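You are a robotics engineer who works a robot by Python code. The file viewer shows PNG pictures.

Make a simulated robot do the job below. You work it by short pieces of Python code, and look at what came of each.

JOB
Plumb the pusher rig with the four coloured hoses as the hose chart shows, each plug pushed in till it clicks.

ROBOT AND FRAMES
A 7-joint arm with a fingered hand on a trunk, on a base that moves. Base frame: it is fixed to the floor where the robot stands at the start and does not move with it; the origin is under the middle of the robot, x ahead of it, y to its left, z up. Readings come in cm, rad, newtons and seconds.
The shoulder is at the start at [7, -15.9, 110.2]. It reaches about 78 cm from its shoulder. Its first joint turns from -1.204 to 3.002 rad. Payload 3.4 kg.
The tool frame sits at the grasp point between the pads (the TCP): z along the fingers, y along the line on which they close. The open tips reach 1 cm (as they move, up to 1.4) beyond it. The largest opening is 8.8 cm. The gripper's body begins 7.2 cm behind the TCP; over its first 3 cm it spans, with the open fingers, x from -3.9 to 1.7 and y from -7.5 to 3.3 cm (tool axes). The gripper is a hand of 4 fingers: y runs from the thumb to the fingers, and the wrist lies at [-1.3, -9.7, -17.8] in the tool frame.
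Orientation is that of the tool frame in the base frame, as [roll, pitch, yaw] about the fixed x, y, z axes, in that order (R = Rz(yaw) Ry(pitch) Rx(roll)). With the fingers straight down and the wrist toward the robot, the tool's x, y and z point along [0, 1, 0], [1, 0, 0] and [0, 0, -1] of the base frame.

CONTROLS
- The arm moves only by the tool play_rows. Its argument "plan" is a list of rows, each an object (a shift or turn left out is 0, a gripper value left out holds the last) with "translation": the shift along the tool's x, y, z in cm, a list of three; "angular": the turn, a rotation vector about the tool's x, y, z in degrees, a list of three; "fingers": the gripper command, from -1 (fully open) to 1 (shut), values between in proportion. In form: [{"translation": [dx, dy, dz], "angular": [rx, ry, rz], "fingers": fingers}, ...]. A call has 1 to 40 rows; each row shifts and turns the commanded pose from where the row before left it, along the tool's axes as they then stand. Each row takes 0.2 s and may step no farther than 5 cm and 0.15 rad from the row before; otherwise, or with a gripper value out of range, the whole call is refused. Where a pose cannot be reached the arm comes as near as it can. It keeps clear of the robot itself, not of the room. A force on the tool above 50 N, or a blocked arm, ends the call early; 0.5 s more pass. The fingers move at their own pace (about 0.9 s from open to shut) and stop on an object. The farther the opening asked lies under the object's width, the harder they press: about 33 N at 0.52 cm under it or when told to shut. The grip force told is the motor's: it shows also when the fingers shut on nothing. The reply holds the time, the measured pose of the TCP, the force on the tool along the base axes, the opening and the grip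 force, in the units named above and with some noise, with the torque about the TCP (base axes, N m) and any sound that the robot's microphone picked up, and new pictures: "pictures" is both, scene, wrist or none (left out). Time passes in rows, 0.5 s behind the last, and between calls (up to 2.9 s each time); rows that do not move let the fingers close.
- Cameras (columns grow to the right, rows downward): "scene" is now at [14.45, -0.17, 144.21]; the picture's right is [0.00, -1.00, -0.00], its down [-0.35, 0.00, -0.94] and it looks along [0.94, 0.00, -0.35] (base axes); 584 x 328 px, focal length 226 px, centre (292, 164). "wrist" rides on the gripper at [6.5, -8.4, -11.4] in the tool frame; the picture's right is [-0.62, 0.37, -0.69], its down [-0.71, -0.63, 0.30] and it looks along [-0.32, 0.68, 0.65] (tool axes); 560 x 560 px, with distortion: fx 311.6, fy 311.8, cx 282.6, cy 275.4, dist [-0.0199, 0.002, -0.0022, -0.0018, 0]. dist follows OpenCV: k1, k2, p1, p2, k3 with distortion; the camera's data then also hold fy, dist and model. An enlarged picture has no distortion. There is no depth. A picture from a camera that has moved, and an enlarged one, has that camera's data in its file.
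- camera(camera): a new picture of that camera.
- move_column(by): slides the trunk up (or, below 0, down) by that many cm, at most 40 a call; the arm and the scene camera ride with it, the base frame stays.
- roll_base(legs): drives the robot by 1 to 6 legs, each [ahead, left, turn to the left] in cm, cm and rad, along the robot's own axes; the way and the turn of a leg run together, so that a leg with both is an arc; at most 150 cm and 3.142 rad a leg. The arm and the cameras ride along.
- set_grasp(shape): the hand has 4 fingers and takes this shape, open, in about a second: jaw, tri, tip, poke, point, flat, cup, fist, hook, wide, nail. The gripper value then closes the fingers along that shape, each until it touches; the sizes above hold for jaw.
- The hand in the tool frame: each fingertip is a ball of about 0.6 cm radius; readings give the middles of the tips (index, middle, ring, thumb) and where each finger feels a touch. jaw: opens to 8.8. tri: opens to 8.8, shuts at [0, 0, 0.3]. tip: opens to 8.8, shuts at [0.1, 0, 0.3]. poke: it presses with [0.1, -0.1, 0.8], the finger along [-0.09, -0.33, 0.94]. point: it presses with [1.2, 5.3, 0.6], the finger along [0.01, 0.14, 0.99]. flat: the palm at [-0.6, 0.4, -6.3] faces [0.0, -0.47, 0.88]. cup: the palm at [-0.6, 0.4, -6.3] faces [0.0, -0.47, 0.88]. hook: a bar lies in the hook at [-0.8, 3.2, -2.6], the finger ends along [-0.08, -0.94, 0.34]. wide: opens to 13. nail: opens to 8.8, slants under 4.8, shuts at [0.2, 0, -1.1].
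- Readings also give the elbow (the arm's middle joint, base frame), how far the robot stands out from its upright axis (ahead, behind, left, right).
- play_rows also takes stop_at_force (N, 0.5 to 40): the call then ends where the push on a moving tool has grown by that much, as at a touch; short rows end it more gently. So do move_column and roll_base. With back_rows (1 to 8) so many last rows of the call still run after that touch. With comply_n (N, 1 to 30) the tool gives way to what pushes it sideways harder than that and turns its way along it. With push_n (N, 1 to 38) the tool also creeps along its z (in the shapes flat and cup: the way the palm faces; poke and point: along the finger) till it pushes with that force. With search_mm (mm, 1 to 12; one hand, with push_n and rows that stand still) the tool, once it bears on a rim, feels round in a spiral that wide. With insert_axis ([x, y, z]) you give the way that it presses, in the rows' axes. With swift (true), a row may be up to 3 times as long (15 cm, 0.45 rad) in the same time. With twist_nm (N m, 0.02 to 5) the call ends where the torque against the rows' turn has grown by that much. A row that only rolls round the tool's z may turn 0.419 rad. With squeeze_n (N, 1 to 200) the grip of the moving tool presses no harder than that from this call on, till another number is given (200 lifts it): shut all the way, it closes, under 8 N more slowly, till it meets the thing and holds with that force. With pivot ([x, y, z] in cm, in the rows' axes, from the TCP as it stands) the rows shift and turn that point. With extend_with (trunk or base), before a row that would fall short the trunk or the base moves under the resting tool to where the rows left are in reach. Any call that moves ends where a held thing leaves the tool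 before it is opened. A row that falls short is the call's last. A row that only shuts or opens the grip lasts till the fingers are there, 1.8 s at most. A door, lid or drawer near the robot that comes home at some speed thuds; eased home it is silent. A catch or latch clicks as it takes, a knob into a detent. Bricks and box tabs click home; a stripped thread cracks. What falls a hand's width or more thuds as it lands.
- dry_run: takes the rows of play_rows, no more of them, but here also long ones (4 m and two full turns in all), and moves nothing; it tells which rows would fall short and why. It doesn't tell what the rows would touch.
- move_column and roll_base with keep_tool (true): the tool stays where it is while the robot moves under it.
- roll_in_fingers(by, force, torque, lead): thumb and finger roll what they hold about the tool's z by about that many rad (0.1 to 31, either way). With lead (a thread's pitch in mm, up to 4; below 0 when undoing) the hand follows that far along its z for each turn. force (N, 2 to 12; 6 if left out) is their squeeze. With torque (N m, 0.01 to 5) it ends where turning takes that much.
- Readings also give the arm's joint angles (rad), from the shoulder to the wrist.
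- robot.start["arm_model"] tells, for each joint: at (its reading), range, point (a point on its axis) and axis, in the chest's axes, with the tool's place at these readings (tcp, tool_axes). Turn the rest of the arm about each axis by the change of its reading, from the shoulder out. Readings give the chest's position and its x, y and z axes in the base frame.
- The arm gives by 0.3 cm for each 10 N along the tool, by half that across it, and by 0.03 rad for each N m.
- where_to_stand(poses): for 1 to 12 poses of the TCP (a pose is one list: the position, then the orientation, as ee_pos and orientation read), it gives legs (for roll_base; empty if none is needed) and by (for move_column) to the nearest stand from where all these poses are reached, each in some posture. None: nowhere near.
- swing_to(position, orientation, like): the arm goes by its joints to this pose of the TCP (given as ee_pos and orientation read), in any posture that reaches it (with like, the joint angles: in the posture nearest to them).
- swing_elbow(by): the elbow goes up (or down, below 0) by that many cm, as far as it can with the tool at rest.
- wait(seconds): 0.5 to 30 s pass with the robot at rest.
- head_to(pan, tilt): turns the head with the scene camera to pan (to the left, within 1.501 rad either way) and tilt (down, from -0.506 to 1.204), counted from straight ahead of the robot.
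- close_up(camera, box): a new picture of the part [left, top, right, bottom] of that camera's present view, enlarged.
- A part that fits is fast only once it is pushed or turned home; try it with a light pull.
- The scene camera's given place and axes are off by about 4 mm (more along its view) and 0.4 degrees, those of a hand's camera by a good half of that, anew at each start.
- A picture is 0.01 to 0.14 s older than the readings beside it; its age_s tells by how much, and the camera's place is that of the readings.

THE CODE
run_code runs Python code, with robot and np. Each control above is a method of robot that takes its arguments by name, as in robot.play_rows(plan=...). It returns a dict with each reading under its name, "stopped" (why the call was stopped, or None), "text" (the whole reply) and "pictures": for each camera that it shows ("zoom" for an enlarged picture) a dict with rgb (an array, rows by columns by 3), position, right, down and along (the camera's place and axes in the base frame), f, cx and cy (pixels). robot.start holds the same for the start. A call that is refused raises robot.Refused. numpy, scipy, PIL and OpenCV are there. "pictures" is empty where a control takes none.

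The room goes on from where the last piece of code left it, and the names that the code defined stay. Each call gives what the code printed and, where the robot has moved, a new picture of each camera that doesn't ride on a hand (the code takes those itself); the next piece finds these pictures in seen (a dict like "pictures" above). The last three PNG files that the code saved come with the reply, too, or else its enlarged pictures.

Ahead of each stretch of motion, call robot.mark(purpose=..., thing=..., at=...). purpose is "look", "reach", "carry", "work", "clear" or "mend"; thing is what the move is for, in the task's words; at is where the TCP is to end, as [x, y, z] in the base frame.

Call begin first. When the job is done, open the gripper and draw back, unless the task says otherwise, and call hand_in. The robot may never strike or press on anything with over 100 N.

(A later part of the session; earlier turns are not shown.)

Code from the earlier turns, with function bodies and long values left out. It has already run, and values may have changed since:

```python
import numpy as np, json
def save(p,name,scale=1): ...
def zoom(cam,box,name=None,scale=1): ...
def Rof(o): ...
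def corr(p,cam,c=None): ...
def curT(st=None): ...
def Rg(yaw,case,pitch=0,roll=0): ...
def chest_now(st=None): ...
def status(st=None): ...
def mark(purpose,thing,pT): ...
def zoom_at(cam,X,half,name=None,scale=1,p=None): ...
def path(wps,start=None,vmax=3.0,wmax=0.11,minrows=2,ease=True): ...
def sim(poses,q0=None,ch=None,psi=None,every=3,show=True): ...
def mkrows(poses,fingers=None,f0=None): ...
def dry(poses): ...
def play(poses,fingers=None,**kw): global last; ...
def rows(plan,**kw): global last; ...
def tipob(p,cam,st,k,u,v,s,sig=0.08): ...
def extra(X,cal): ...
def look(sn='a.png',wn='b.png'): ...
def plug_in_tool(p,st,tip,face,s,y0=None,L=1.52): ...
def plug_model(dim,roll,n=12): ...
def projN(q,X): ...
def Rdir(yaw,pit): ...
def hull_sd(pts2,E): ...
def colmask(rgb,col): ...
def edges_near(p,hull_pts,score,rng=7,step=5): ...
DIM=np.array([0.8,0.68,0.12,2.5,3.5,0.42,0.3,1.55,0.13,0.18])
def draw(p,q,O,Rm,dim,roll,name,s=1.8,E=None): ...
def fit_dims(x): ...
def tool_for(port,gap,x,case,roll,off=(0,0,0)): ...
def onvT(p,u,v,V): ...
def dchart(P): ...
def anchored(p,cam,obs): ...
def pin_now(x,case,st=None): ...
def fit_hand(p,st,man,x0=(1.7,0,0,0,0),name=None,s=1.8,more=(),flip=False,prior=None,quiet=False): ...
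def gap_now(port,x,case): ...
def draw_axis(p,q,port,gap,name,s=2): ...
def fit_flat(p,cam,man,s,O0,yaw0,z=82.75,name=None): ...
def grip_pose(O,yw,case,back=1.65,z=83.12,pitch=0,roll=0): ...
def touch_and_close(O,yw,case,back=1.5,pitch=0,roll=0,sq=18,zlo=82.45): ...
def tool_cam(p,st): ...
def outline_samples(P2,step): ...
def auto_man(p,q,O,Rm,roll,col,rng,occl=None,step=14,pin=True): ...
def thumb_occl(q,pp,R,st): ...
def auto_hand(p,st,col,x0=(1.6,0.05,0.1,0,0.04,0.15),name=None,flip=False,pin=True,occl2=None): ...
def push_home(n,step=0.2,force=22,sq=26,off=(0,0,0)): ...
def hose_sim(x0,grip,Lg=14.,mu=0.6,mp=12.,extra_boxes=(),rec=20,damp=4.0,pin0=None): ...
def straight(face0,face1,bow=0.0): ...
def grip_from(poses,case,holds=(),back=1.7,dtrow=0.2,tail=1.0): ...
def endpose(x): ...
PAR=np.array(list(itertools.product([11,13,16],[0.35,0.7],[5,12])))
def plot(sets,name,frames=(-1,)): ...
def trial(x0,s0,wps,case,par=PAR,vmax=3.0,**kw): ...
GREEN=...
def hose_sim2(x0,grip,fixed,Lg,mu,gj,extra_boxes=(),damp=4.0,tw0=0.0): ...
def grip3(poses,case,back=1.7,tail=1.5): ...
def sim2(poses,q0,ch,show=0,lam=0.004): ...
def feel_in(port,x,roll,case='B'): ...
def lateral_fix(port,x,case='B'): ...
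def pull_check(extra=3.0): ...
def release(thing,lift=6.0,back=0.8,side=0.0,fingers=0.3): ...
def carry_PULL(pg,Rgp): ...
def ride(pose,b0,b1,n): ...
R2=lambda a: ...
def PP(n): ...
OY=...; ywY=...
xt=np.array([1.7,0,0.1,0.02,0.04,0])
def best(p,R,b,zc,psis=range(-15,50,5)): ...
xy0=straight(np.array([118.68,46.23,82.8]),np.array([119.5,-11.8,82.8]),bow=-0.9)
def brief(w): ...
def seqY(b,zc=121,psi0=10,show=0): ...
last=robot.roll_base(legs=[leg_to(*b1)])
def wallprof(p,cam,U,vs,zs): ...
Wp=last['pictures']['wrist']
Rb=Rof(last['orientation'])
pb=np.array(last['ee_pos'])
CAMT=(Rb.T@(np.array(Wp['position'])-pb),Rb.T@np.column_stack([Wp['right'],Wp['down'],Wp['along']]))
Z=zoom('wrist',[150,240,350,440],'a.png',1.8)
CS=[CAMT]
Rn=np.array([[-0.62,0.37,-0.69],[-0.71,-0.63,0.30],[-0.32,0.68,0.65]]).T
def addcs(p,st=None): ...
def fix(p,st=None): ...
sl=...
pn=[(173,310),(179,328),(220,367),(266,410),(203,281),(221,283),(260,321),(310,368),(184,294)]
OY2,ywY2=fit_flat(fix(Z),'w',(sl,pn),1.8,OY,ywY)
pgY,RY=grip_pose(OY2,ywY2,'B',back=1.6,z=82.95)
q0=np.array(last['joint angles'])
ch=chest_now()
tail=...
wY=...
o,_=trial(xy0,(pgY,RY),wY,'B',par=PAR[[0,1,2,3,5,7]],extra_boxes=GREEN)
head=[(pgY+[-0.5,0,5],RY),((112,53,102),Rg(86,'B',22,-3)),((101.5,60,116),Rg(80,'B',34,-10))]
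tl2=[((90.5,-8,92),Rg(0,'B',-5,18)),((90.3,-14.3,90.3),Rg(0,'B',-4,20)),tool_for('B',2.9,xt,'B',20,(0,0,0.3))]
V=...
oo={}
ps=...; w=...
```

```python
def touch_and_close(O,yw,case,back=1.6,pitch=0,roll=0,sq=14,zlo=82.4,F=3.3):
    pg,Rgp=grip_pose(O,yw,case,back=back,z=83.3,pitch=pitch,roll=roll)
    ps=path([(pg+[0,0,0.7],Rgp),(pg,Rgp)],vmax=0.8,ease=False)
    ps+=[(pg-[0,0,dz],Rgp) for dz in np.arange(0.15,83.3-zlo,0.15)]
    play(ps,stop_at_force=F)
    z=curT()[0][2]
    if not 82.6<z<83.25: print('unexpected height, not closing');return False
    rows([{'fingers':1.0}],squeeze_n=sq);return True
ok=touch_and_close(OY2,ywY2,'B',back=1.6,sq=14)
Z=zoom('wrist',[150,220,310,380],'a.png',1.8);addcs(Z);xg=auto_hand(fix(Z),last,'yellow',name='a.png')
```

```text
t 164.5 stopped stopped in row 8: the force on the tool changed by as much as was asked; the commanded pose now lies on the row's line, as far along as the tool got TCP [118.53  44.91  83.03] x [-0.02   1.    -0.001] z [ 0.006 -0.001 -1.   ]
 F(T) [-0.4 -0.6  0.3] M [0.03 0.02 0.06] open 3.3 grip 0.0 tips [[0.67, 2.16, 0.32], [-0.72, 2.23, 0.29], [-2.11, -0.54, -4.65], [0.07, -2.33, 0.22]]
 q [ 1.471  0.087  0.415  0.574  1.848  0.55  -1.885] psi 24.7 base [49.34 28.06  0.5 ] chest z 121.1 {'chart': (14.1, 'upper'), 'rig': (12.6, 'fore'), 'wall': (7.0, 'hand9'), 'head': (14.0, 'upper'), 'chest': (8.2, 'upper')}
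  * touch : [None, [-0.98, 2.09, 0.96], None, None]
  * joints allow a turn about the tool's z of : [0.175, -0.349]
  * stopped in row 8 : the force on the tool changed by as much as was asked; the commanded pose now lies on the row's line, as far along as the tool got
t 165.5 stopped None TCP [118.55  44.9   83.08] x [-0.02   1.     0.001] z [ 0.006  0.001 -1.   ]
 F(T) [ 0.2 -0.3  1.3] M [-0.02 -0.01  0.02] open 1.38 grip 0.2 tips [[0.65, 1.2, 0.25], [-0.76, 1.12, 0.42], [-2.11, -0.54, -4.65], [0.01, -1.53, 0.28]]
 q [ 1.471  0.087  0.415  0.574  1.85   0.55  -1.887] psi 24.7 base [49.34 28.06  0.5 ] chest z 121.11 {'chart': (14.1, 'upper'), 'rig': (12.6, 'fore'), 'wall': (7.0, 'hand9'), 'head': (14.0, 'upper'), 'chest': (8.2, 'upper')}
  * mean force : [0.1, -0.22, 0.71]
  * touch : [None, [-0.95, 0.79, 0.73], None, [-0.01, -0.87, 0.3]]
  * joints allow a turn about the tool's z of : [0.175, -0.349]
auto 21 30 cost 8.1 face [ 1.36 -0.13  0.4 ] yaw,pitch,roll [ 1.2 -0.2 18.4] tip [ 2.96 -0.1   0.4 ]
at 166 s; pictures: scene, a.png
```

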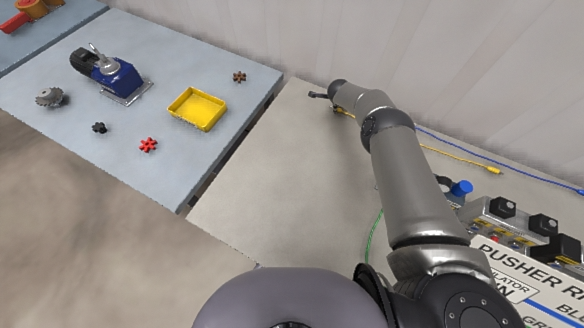

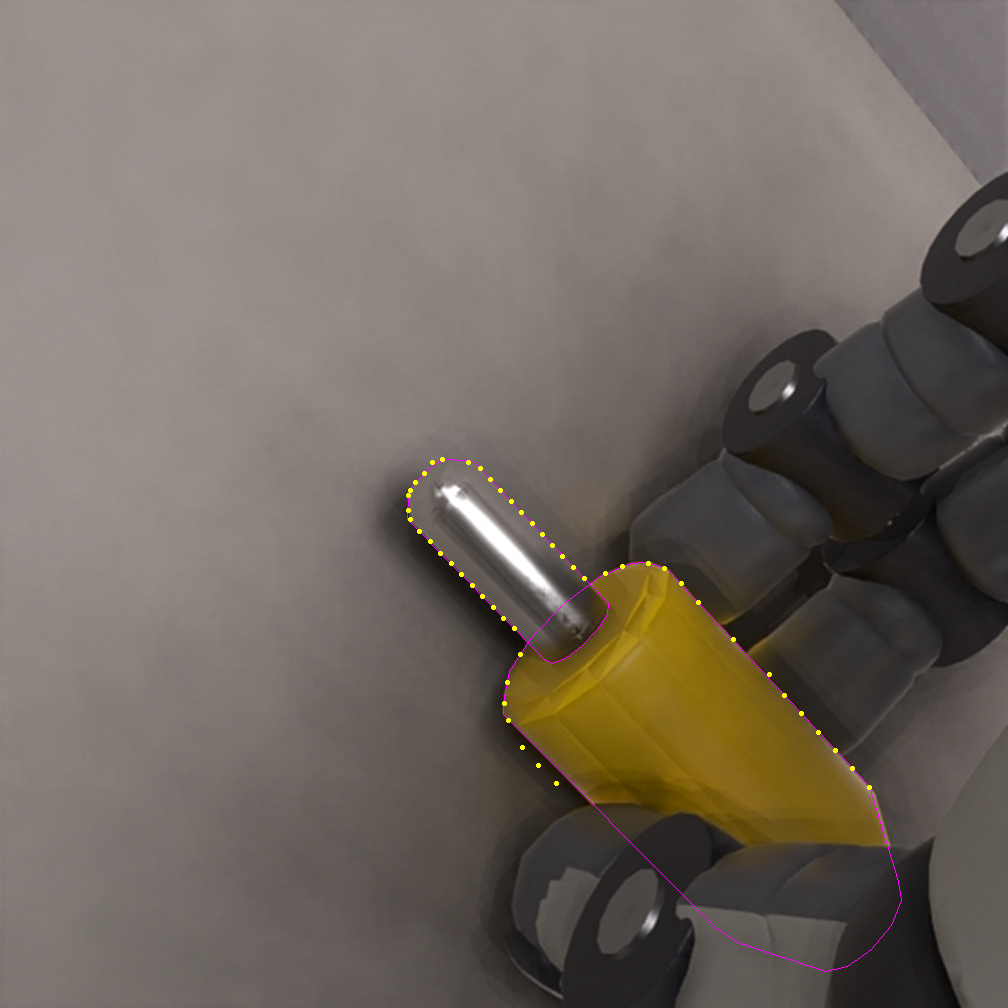

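```python
print([c[0].round(2) for c in CS])
Z=zoom('wrist',[150,220,310,380],'a.png',1.8);addcs(Z);xg=auto_hand(fix(Z),last,'yellow',name='b.png');print(CS[-1][0].round(2))
print(robot.camera(camera='wrist')['text'][:300])
```

```text
[array([  6.32,  -8.42, -11.39]), array([  6.47,  -8.44, -11.48])]
auto 20 30 cost 8.1 face [ 1.39 -0.22  0.28] yaw,pitch,roll [ 0.8  0.5 15.3] tip [ 2.99 -0.19  0.27]
[  6.47  -8.44 -11.48]
taken
at 166 s; pictures: a.png, b.png
```

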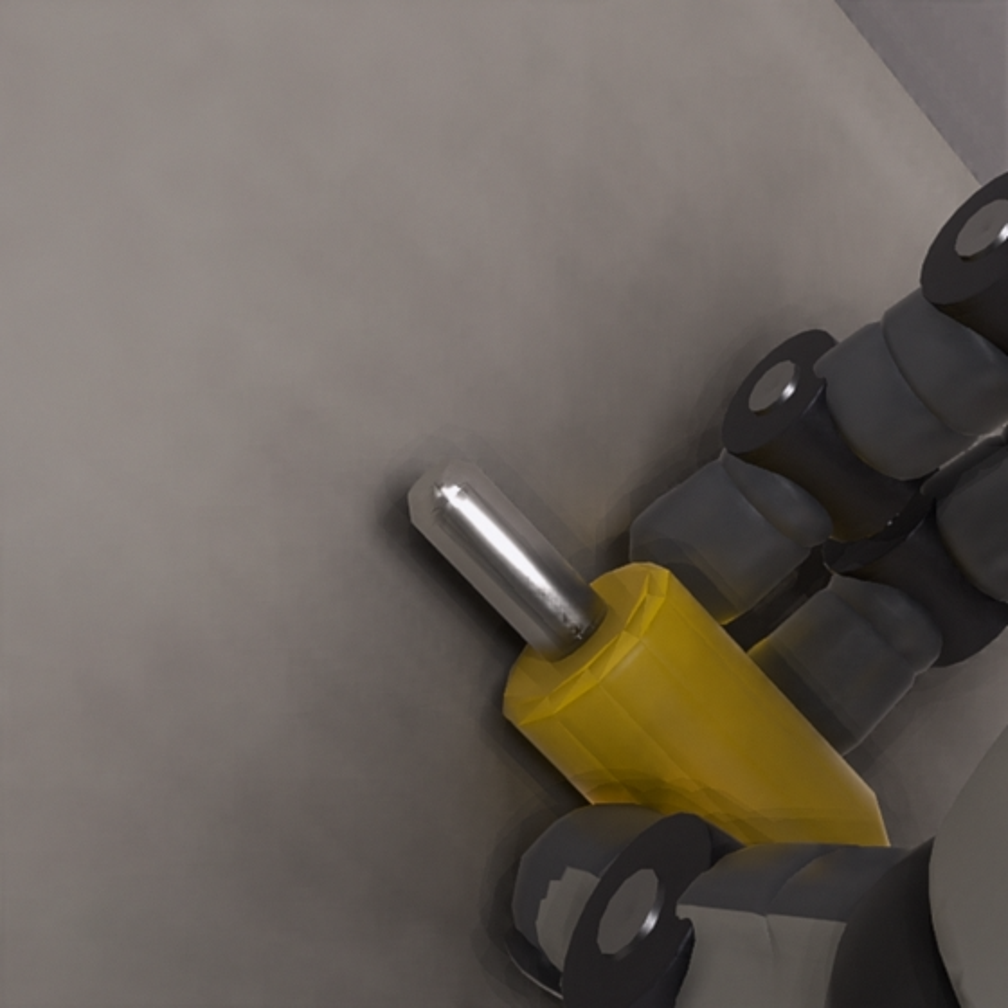

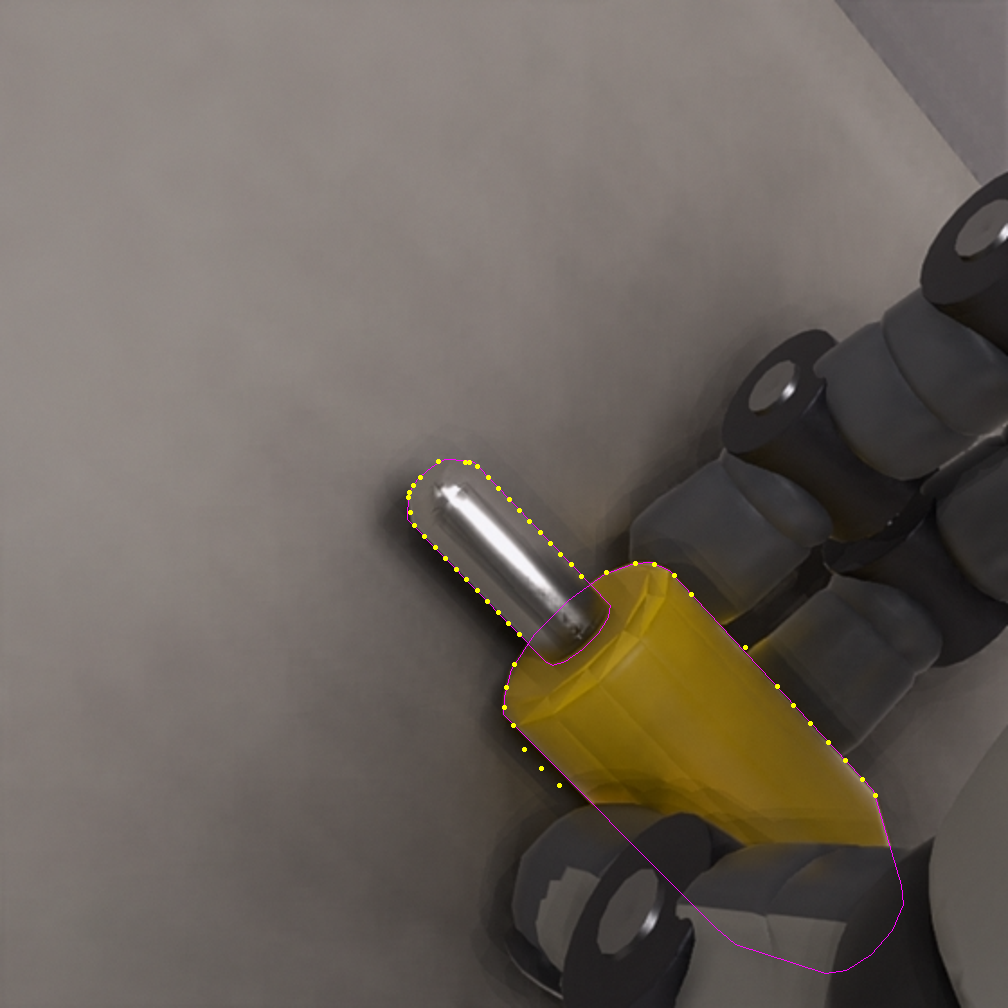

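```python
rows([{'translation':[0,0,0],'fingers':0.55},{'translation':[-0.28,0,0.04],'fingers':0.55},{'translation':[0,0,0.06],'fingers':0.55},{'fingers':1.0},{'fingers':1.0}],squeeze_n=14)
Z=zoom('wrist',[150,220,310,380],'a.png',1.8);addcs(Z);xg=auto_hand(fix(Z),last,'yellow',name='a.png');print(CS[-1][0].round(2))
```

```text
t 167.9 stopped None TCP [118.46  44.67  83.08] x [-0.02   1.     0.001] z [ 0.006  0.001 -1.   ]
 F(T) [-0.4 -0.3  1.4] M [0.02 0.01 0.03] open 1.22 grip 14.1 tips [[0.58, 1.23, 0.32], [-0.81, 1.11, 0.26], [-2.09, -0.59, -4.98], [0.0, -1.16, 0.24]]
 q [ 1.48   0.094  0.408  0.595  1.841  0.541 -1.871] psi 24.3 base [49.34 28.06  0.5 ] chest z 121.11 {'chart': (14.0, 'upper'), 'rig': (12.5, 'fore'), 'wall': (7.1, 'hand9'), 'head': (14.0, 'upper'), 'chest': (8.3, 'upper')}
  * mean force : [-0.78, 0.54, 2.53]
  * touch : [[0.68, 0.8, 0.29], [-0.85, 0.69, 0.31], None, [0.03, -0.94, 0.29]]
  * joints allow a turn about the tool's z of : [0.175, -0.349]
auto 23 30 cost 4.2 face [ 1.64 -0.09  0.12] yaw,pitch,roll [0.8 2.  9.4] tip [ 3.23 -0.07  0.06]
[  6.41  -8.24 -11.29]
at 168 s; pictures: scene, a.png
```

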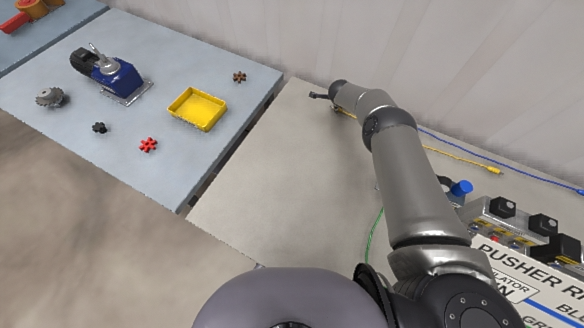

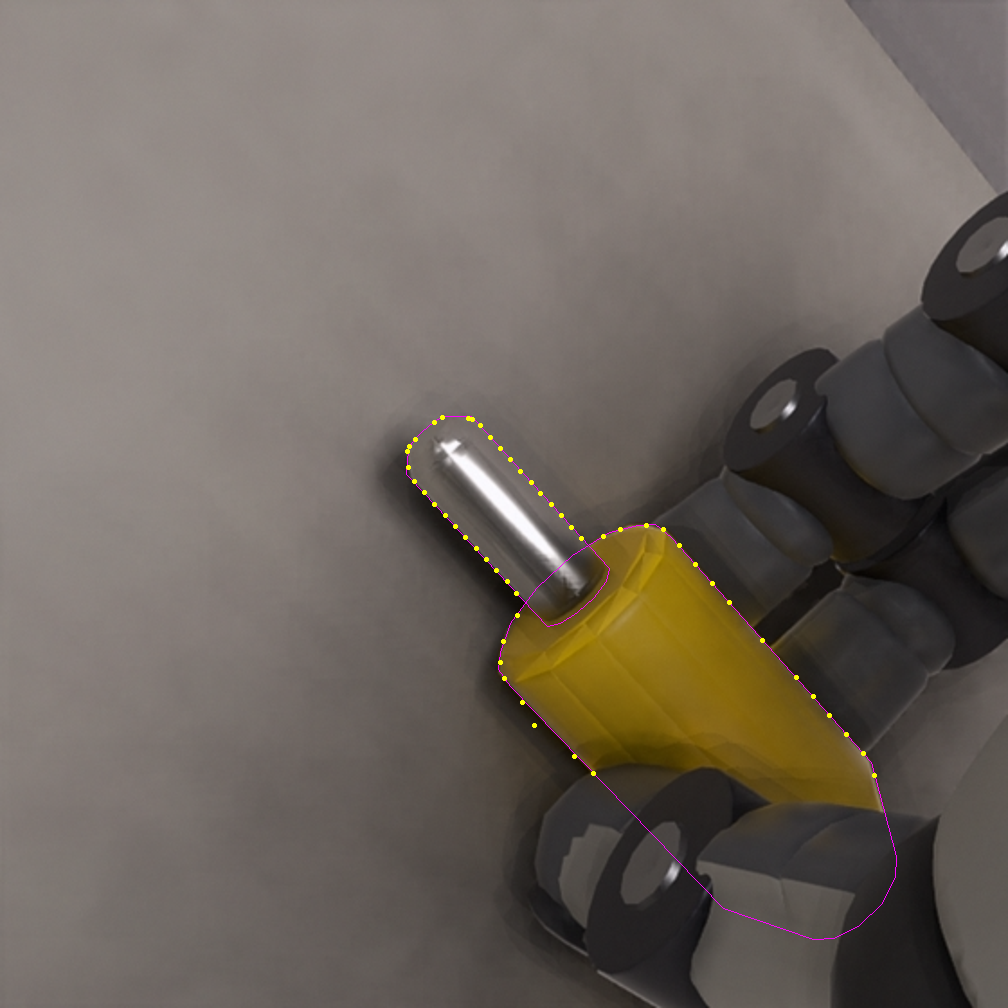

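```python
p0,R0=curT();q0=np.array(last['joint angles']);ch=chest_now()
w1=[(p0+[-0.5,0,5],R0),((112,53,102),Rg(86,'B',22,-3)),((101.5,60,116),Rg(80,'B',34,-10)),((88.5,56,122),Rg(65,'B',36,-8)),((88,40,109.5),Rg(38,'B',15,0))]
w2=[((89.8,20,97),Rg(12,'B',-2,7)),((90.3,6,93),Rg(3,'B',-5,13)),((90.5,-8,91.6),Rg(0,'B',-5,18)),((90.3,-14.3,90.2),Rg(0,'B',-4,20)),tool_for('B',2.9,xg,'B',20,(0,0,0.3))]
ps=path(w1,vmax=3.1);ps2=path(w2,start=ps[-1],vmax=3.1);qs,w=sim2(ps+ps2,q0,ch,lam=0.02);print(len(ps),len(ps2),brief(w));d=dry(ps)
if 'every row' in d['text']:
    mark('carry','yellow hose, first plug',tool_for('B',0,xg,'B',20)[0])
    play(ps)
    Z=zoom('wrist',[150,220,310,380]);addcs(Z);xg=auto_hand(fix(Z),last,'yellow',x0=xg,name='a.png');S,W=look('b.png','c.png')
```

```text
27 22 {'chart': (2.2, 'fore', 48), 'rig': (3.3, 'cam', 48), 'head': (2.8, 'upper', 17), 'jm': (0.03, 1, 45), '-step': (-0.18, '', 37)}
dry: every row is in reach
t 173.9 stopped None TCP [ 87.93  40.02 109.45] x [0.756 0.6   0.262] z [ 0.208  0.159 -0.965]
 F(T) [-0.5 -0.4  0.1] M [-0.   -0.03 -0.01] open 1.04 grip 14.3 tips [[0.6, 1.03, 0.3], [-0.68, 1.06, 0.29], [-2.1, -0.26, -5.47], [-0.11, -1.21, 0.34]]
 q [ 2.62   0.211  0.813  2.203  1.908  1.367 -0.187] psi 29.5 base [49.34 28.06  0.5 ] chest z 121.11 {'chart': (19.0, 'upper'), 'rig': (21.3, 'hand9'), 'wall': (39.6, 'hand9'), 'head': (8.4, 'upper'), 'chest': (9.7, 'upper')}
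  * touch : [[0.59, 0.73, 0.26], [-0.71, 0.83, 0.23], None, [-0.09, -0.77, 0.27]]
  * joints allow a turn about the tool's z of : [3.84, -0.698]
auto 27 31 cost 3.6 face [1.53 0.04 0.34] yaw,pitch,roll [ 0.2  2.5 13.2] tip [3.13 0.05 0.27]
at 174 s; pictures: scene, a.png, b.png, c.png
```

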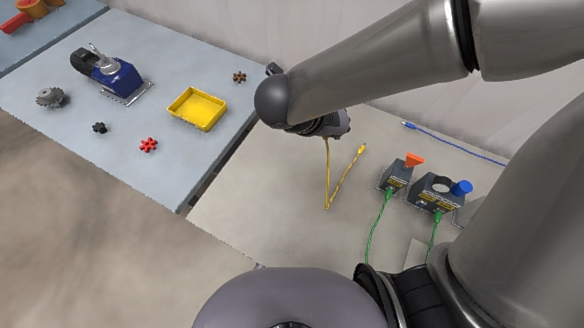

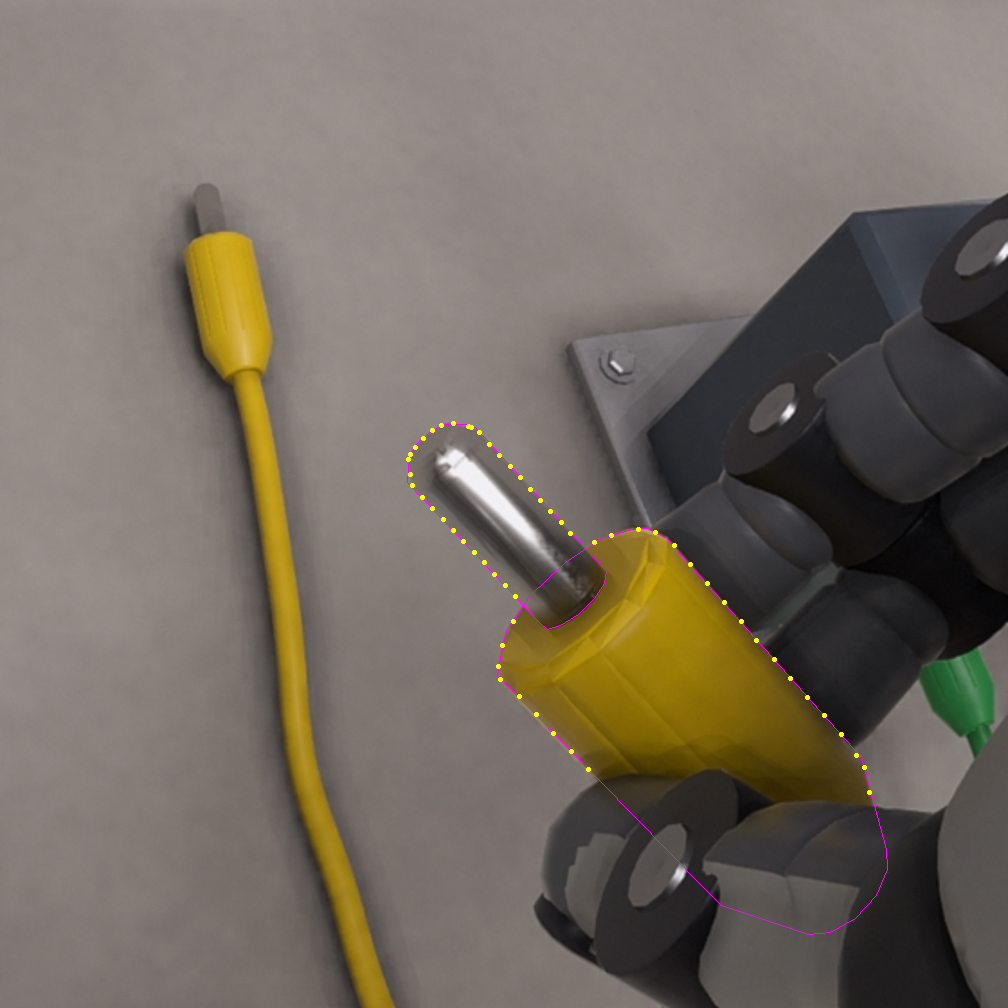

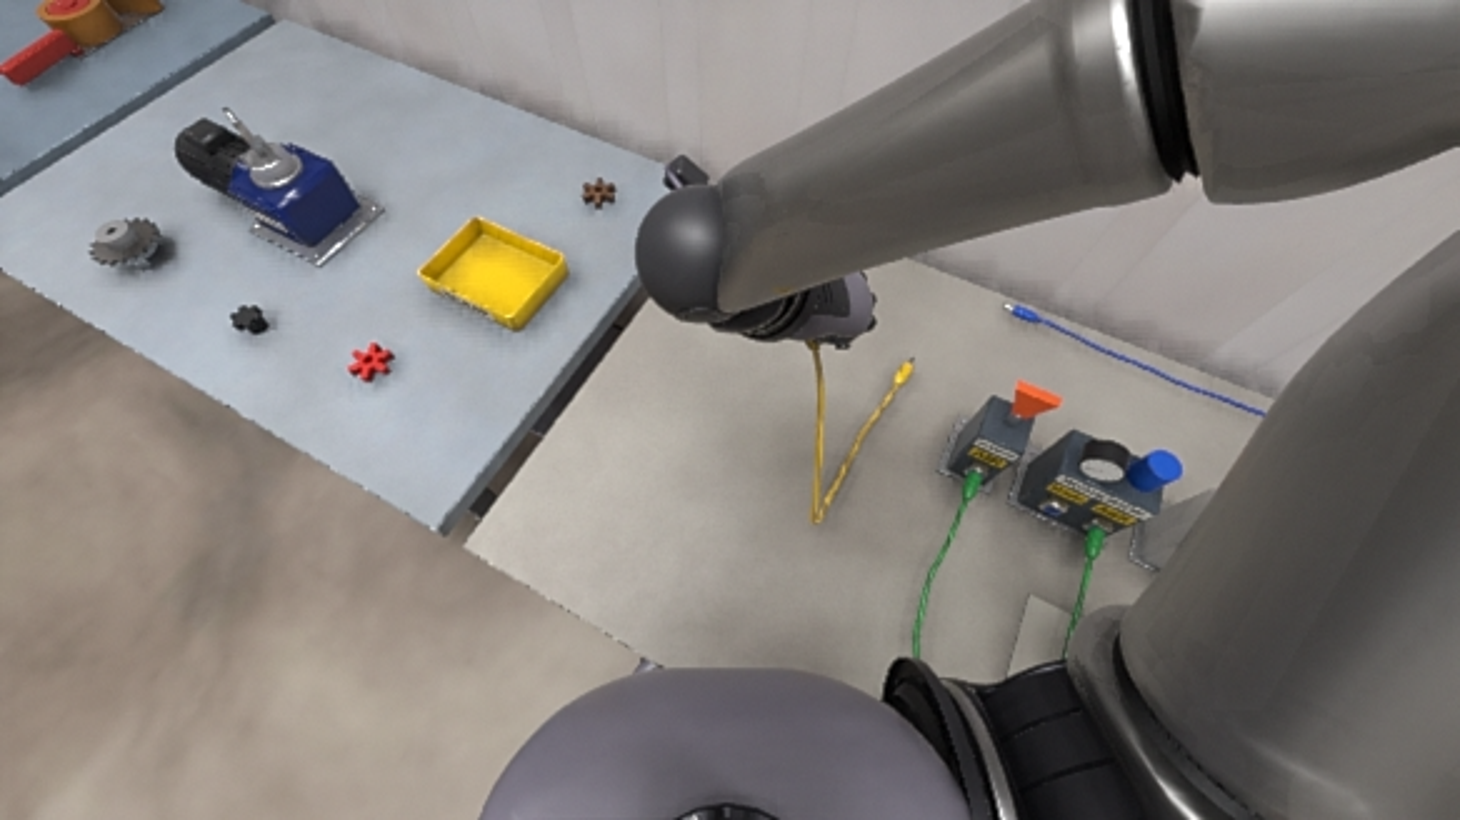

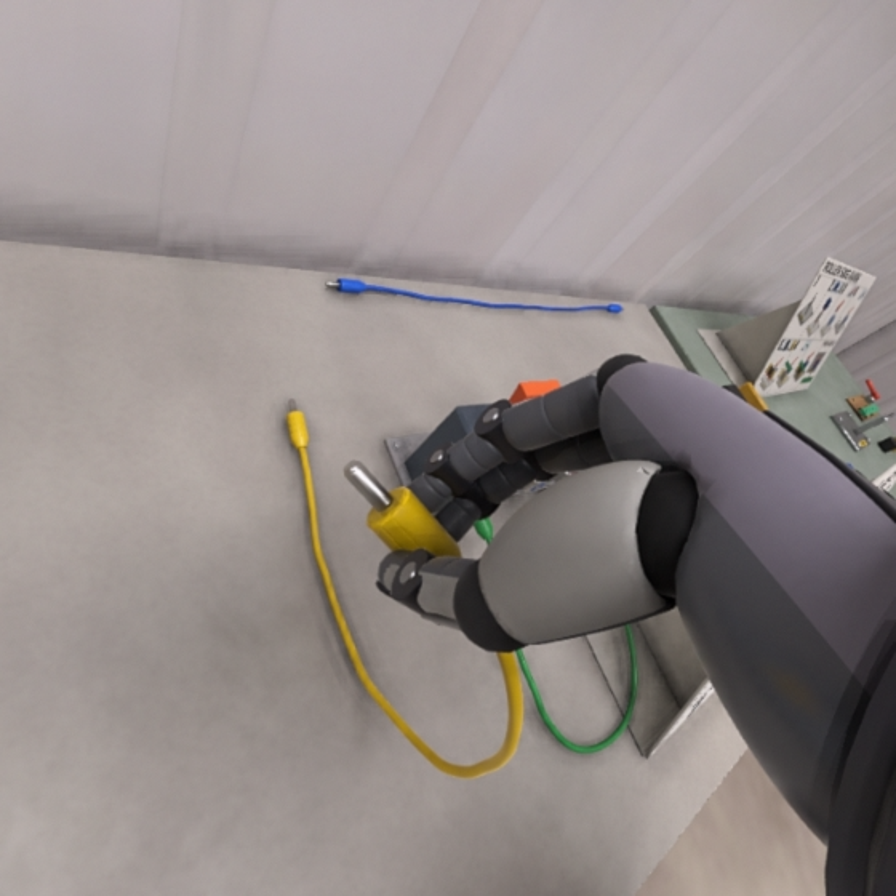

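```python
xg=np.array([1.58,0,0.22,0.01,0.04,0.2]);q0=np.array(last['joint angles']);ch=chest_now()
w2[-1]=tool_for('B',2.9,xg,'B',20,(0,0,0.25))
ps2=path(w2,vmax=3.1);qs,w=sim2(ps2,q0,ch,lam=0.02);print(len(ps2),brief(w));d=dry(ps2)
if 'every row' in d['text']:
    play(ps2,stop_at_force=None) if False else play(ps2)
    Z=zoom('wrist',[150,220,310,380],'a.png',1.8);addcs(Z);xa=auto_hand(fix(Z),last,'yellow',x0=xg);S,W=look('b.png','c.png')
```

```text
22 {'chart': (2.4, 'fore', 21), 'rig': (3.3, 'cam', 21), 'head': (9.1, 'upper', 0), 'jm': (0.0, 1, 19), '-step': (-0.18, '', 17)}
dry: every row is in reach
t 178.9 stopped None TCP [ 89.57 -15.29  87.32] x [ 0.999  0.026 -0.037] z [-0.044  0.343 -0.938]
 F(T) [1.  0.2 0.3] M [-0.03  0.04 -0.04] open 1.13 grip 13.5 tips [[0.79, 1.19, 0.3], [-0.92, 1.04, 0.19], [-2.1, -0.26, -5.47], [0.07, -1.19, 0.23]]
 q [ 2.789  0.967 -1.155  1.747  2.262  0.276 -1.609] psi -0.3 base [49.34 28.06  0.5 ] chest z 121.12 {'chart': (2.2, 'fore'), 'rig': (3.4, 'cam'), 'wall': (31.6, 'cam'), 'head': (14.0, 'upper'), 'chest': (15.2, 'upper')}
  * touch : [[0.74, 0.82, 0.28], [-0.73, 0.65, 0.16], None, [-0.05, -0.82, 0.28]]
  * joints allow a turn about the tool's z of : [1.571, -0.349]
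auto 26 32 cost 7.5 face [1.64 0.19 0.19] yaw,pitch,roll [ 7.6  6.  16.2] tip [3.21 0.4  0.02]
at 182 s; pictures: scene, a.png, b.png, c.png
```

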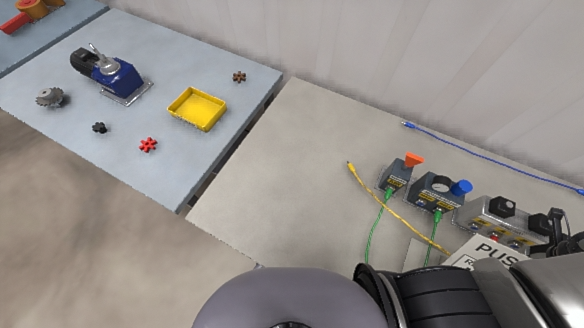

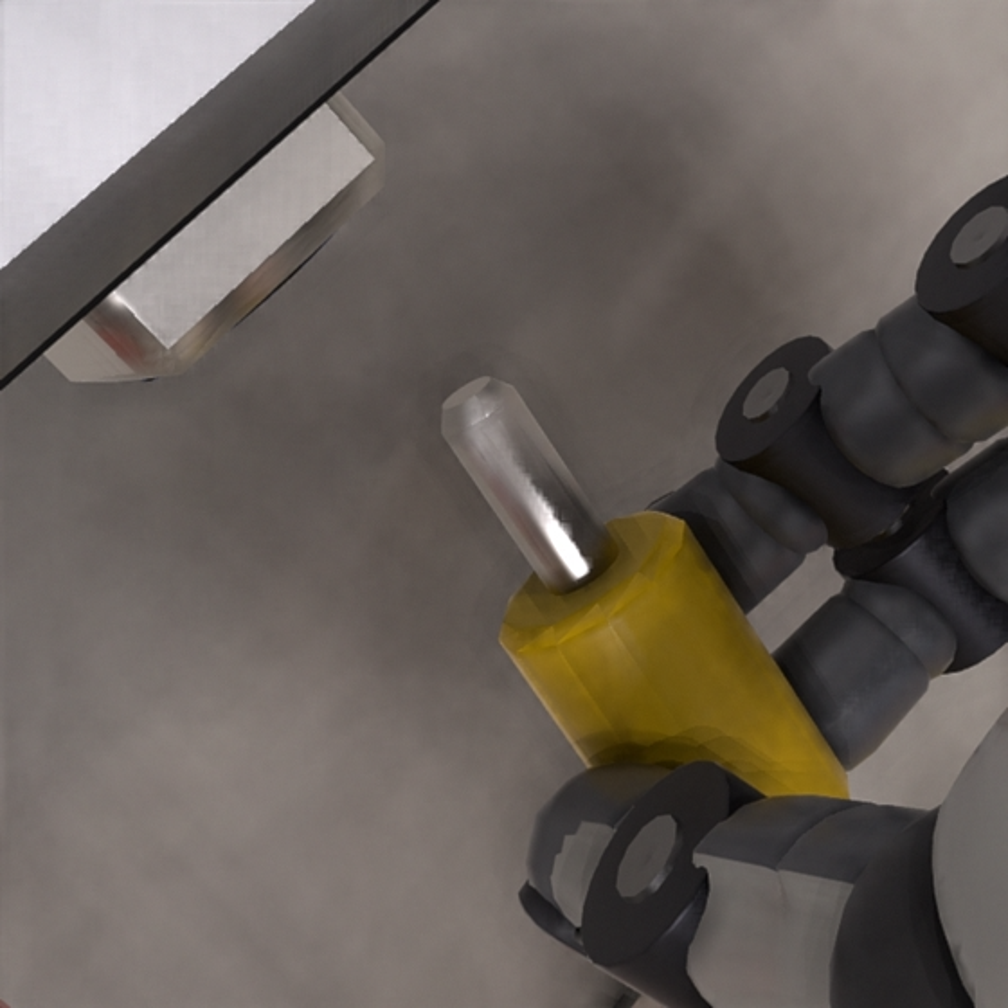

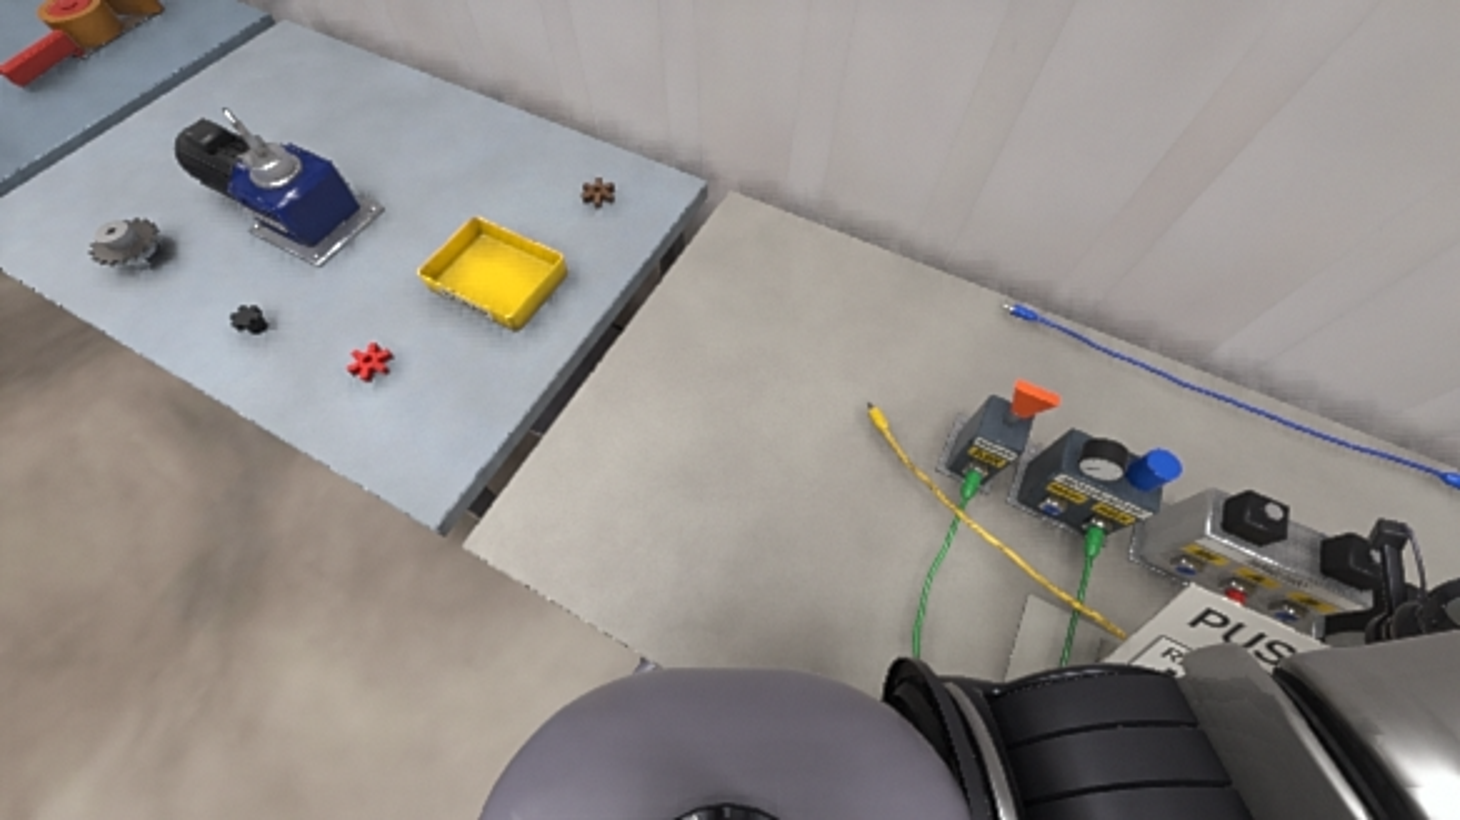

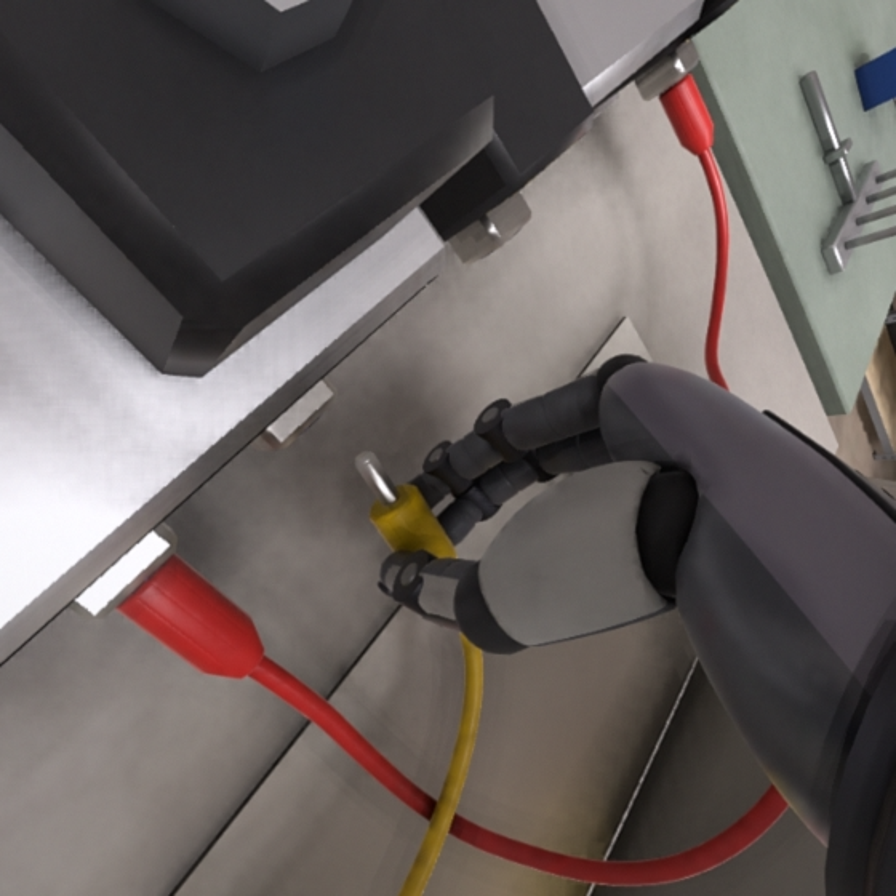

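```python
Z=zoom('wrist',[150,220,310,380],'a.png',1.8);Zf=fix(Z)
xa=auto_hand(Zf,last,'yellow',x0=xa,name='b.png')
ZS=zoom_at('scene',PP('B')+[-1.5,0,0],10,'c.png',2)
print([c[0].round(2) for c in CS])
```

```text
auto 27 24 cost 6.0 face [ 1.65  0.12 -0.25] yaw,pitch,roll [ 4.4 28.8 -4.1] tip [ 3.05  0.22 -1.02]
[array([  6.32,  -8.42, -11.39]), array([  6.47,  -8.44, -11.48]), array([  6.47,  -8.44, -11.48]), array([  6.41,  -8.24, -11.29]), array([  6.36,  -8.32, -11.36]), array([  6.44,  -8.31, -11.54])]
at 188 s; pictures: a.png, b.png, c.png
```

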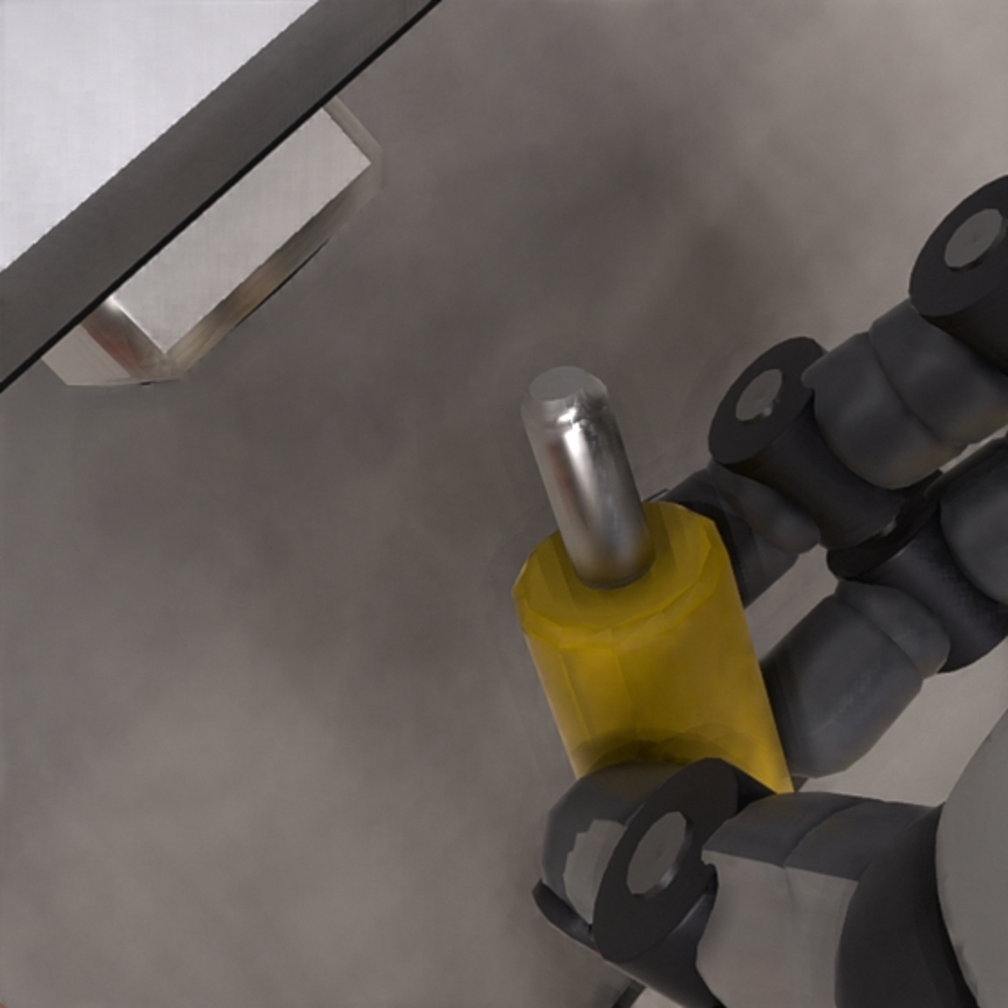

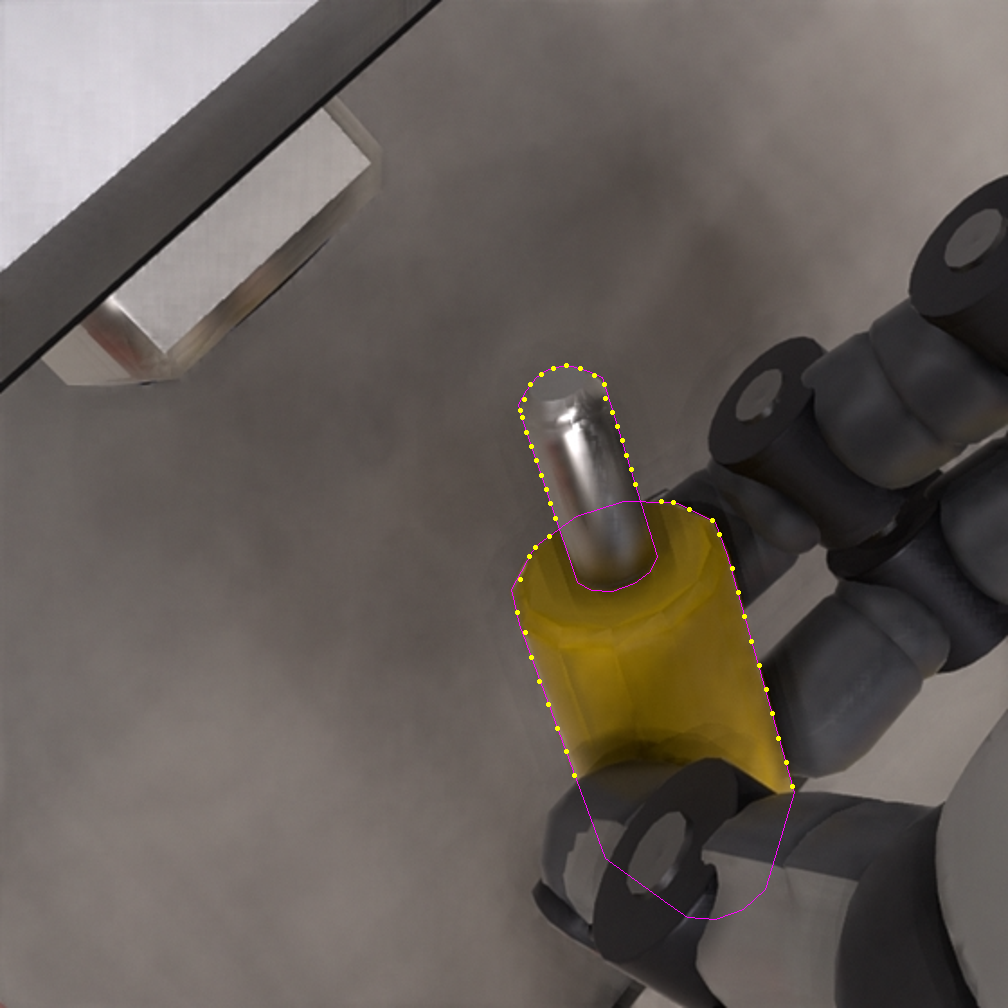

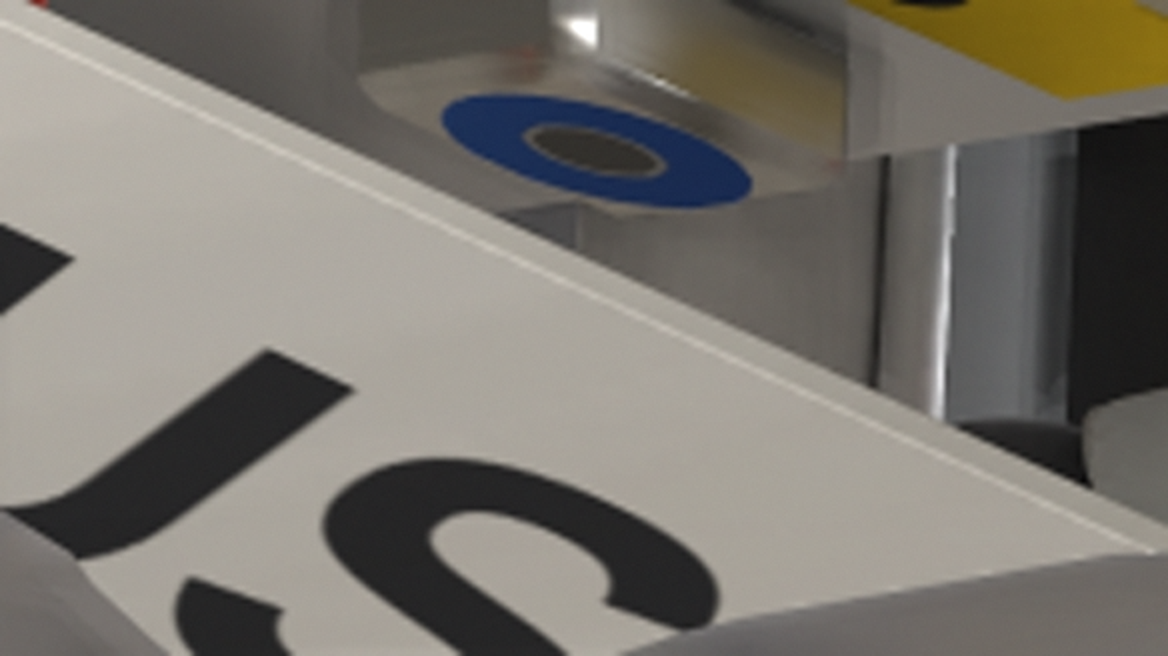

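```python
mark('mend','yellow hose, first plug',curT()[0])
last=robot.play_rows(plan=[{'fingers':1.0}],squeeze_n=5)
Z=zoom('wrist',[150,220,310,380]);W=robot.camera(camera='wrist')['pictures']['wrist']
status();save(Z,'a.png',1.8);save(W,'b.png',1.6)
```

```text
t 189.3 stopped None TCP [ 89.59 -15.33  87.35] x [ 0.999  0.025 -0.035] z [-0.042  0.343 -0.938]
 F(T) [ 0.3  0.3 -0.2] M [ 0.03 -0.02  0.03] open 1.12 grip 3.1 tips [[0.74, 1.12, 0.25], [-0.67, 1.01, 0.16], [-2.12, -0.45, -5.38], [-0.02, -1.09, 0.21]]
 q [ 2.791  0.967 -1.157  1.747  2.26   0.276 -1.609] psi -0.2 base [49.34 28.06  0.5 ] chest z 121.12 {'chart': (2.2, 'fore'), 'rig': (3.4, 'cam'), 'wall': (31.6, 'cam'), 'head': (14.0, 'upper'), 'chest': (15.2, 'upper')}
  * mean force : [0.12, 0.05, 0.28]
  * joints allow a turn about the tool's z of : [1.571, -0.349]
at 190 s; pictures: scene, a.png, b.png
```

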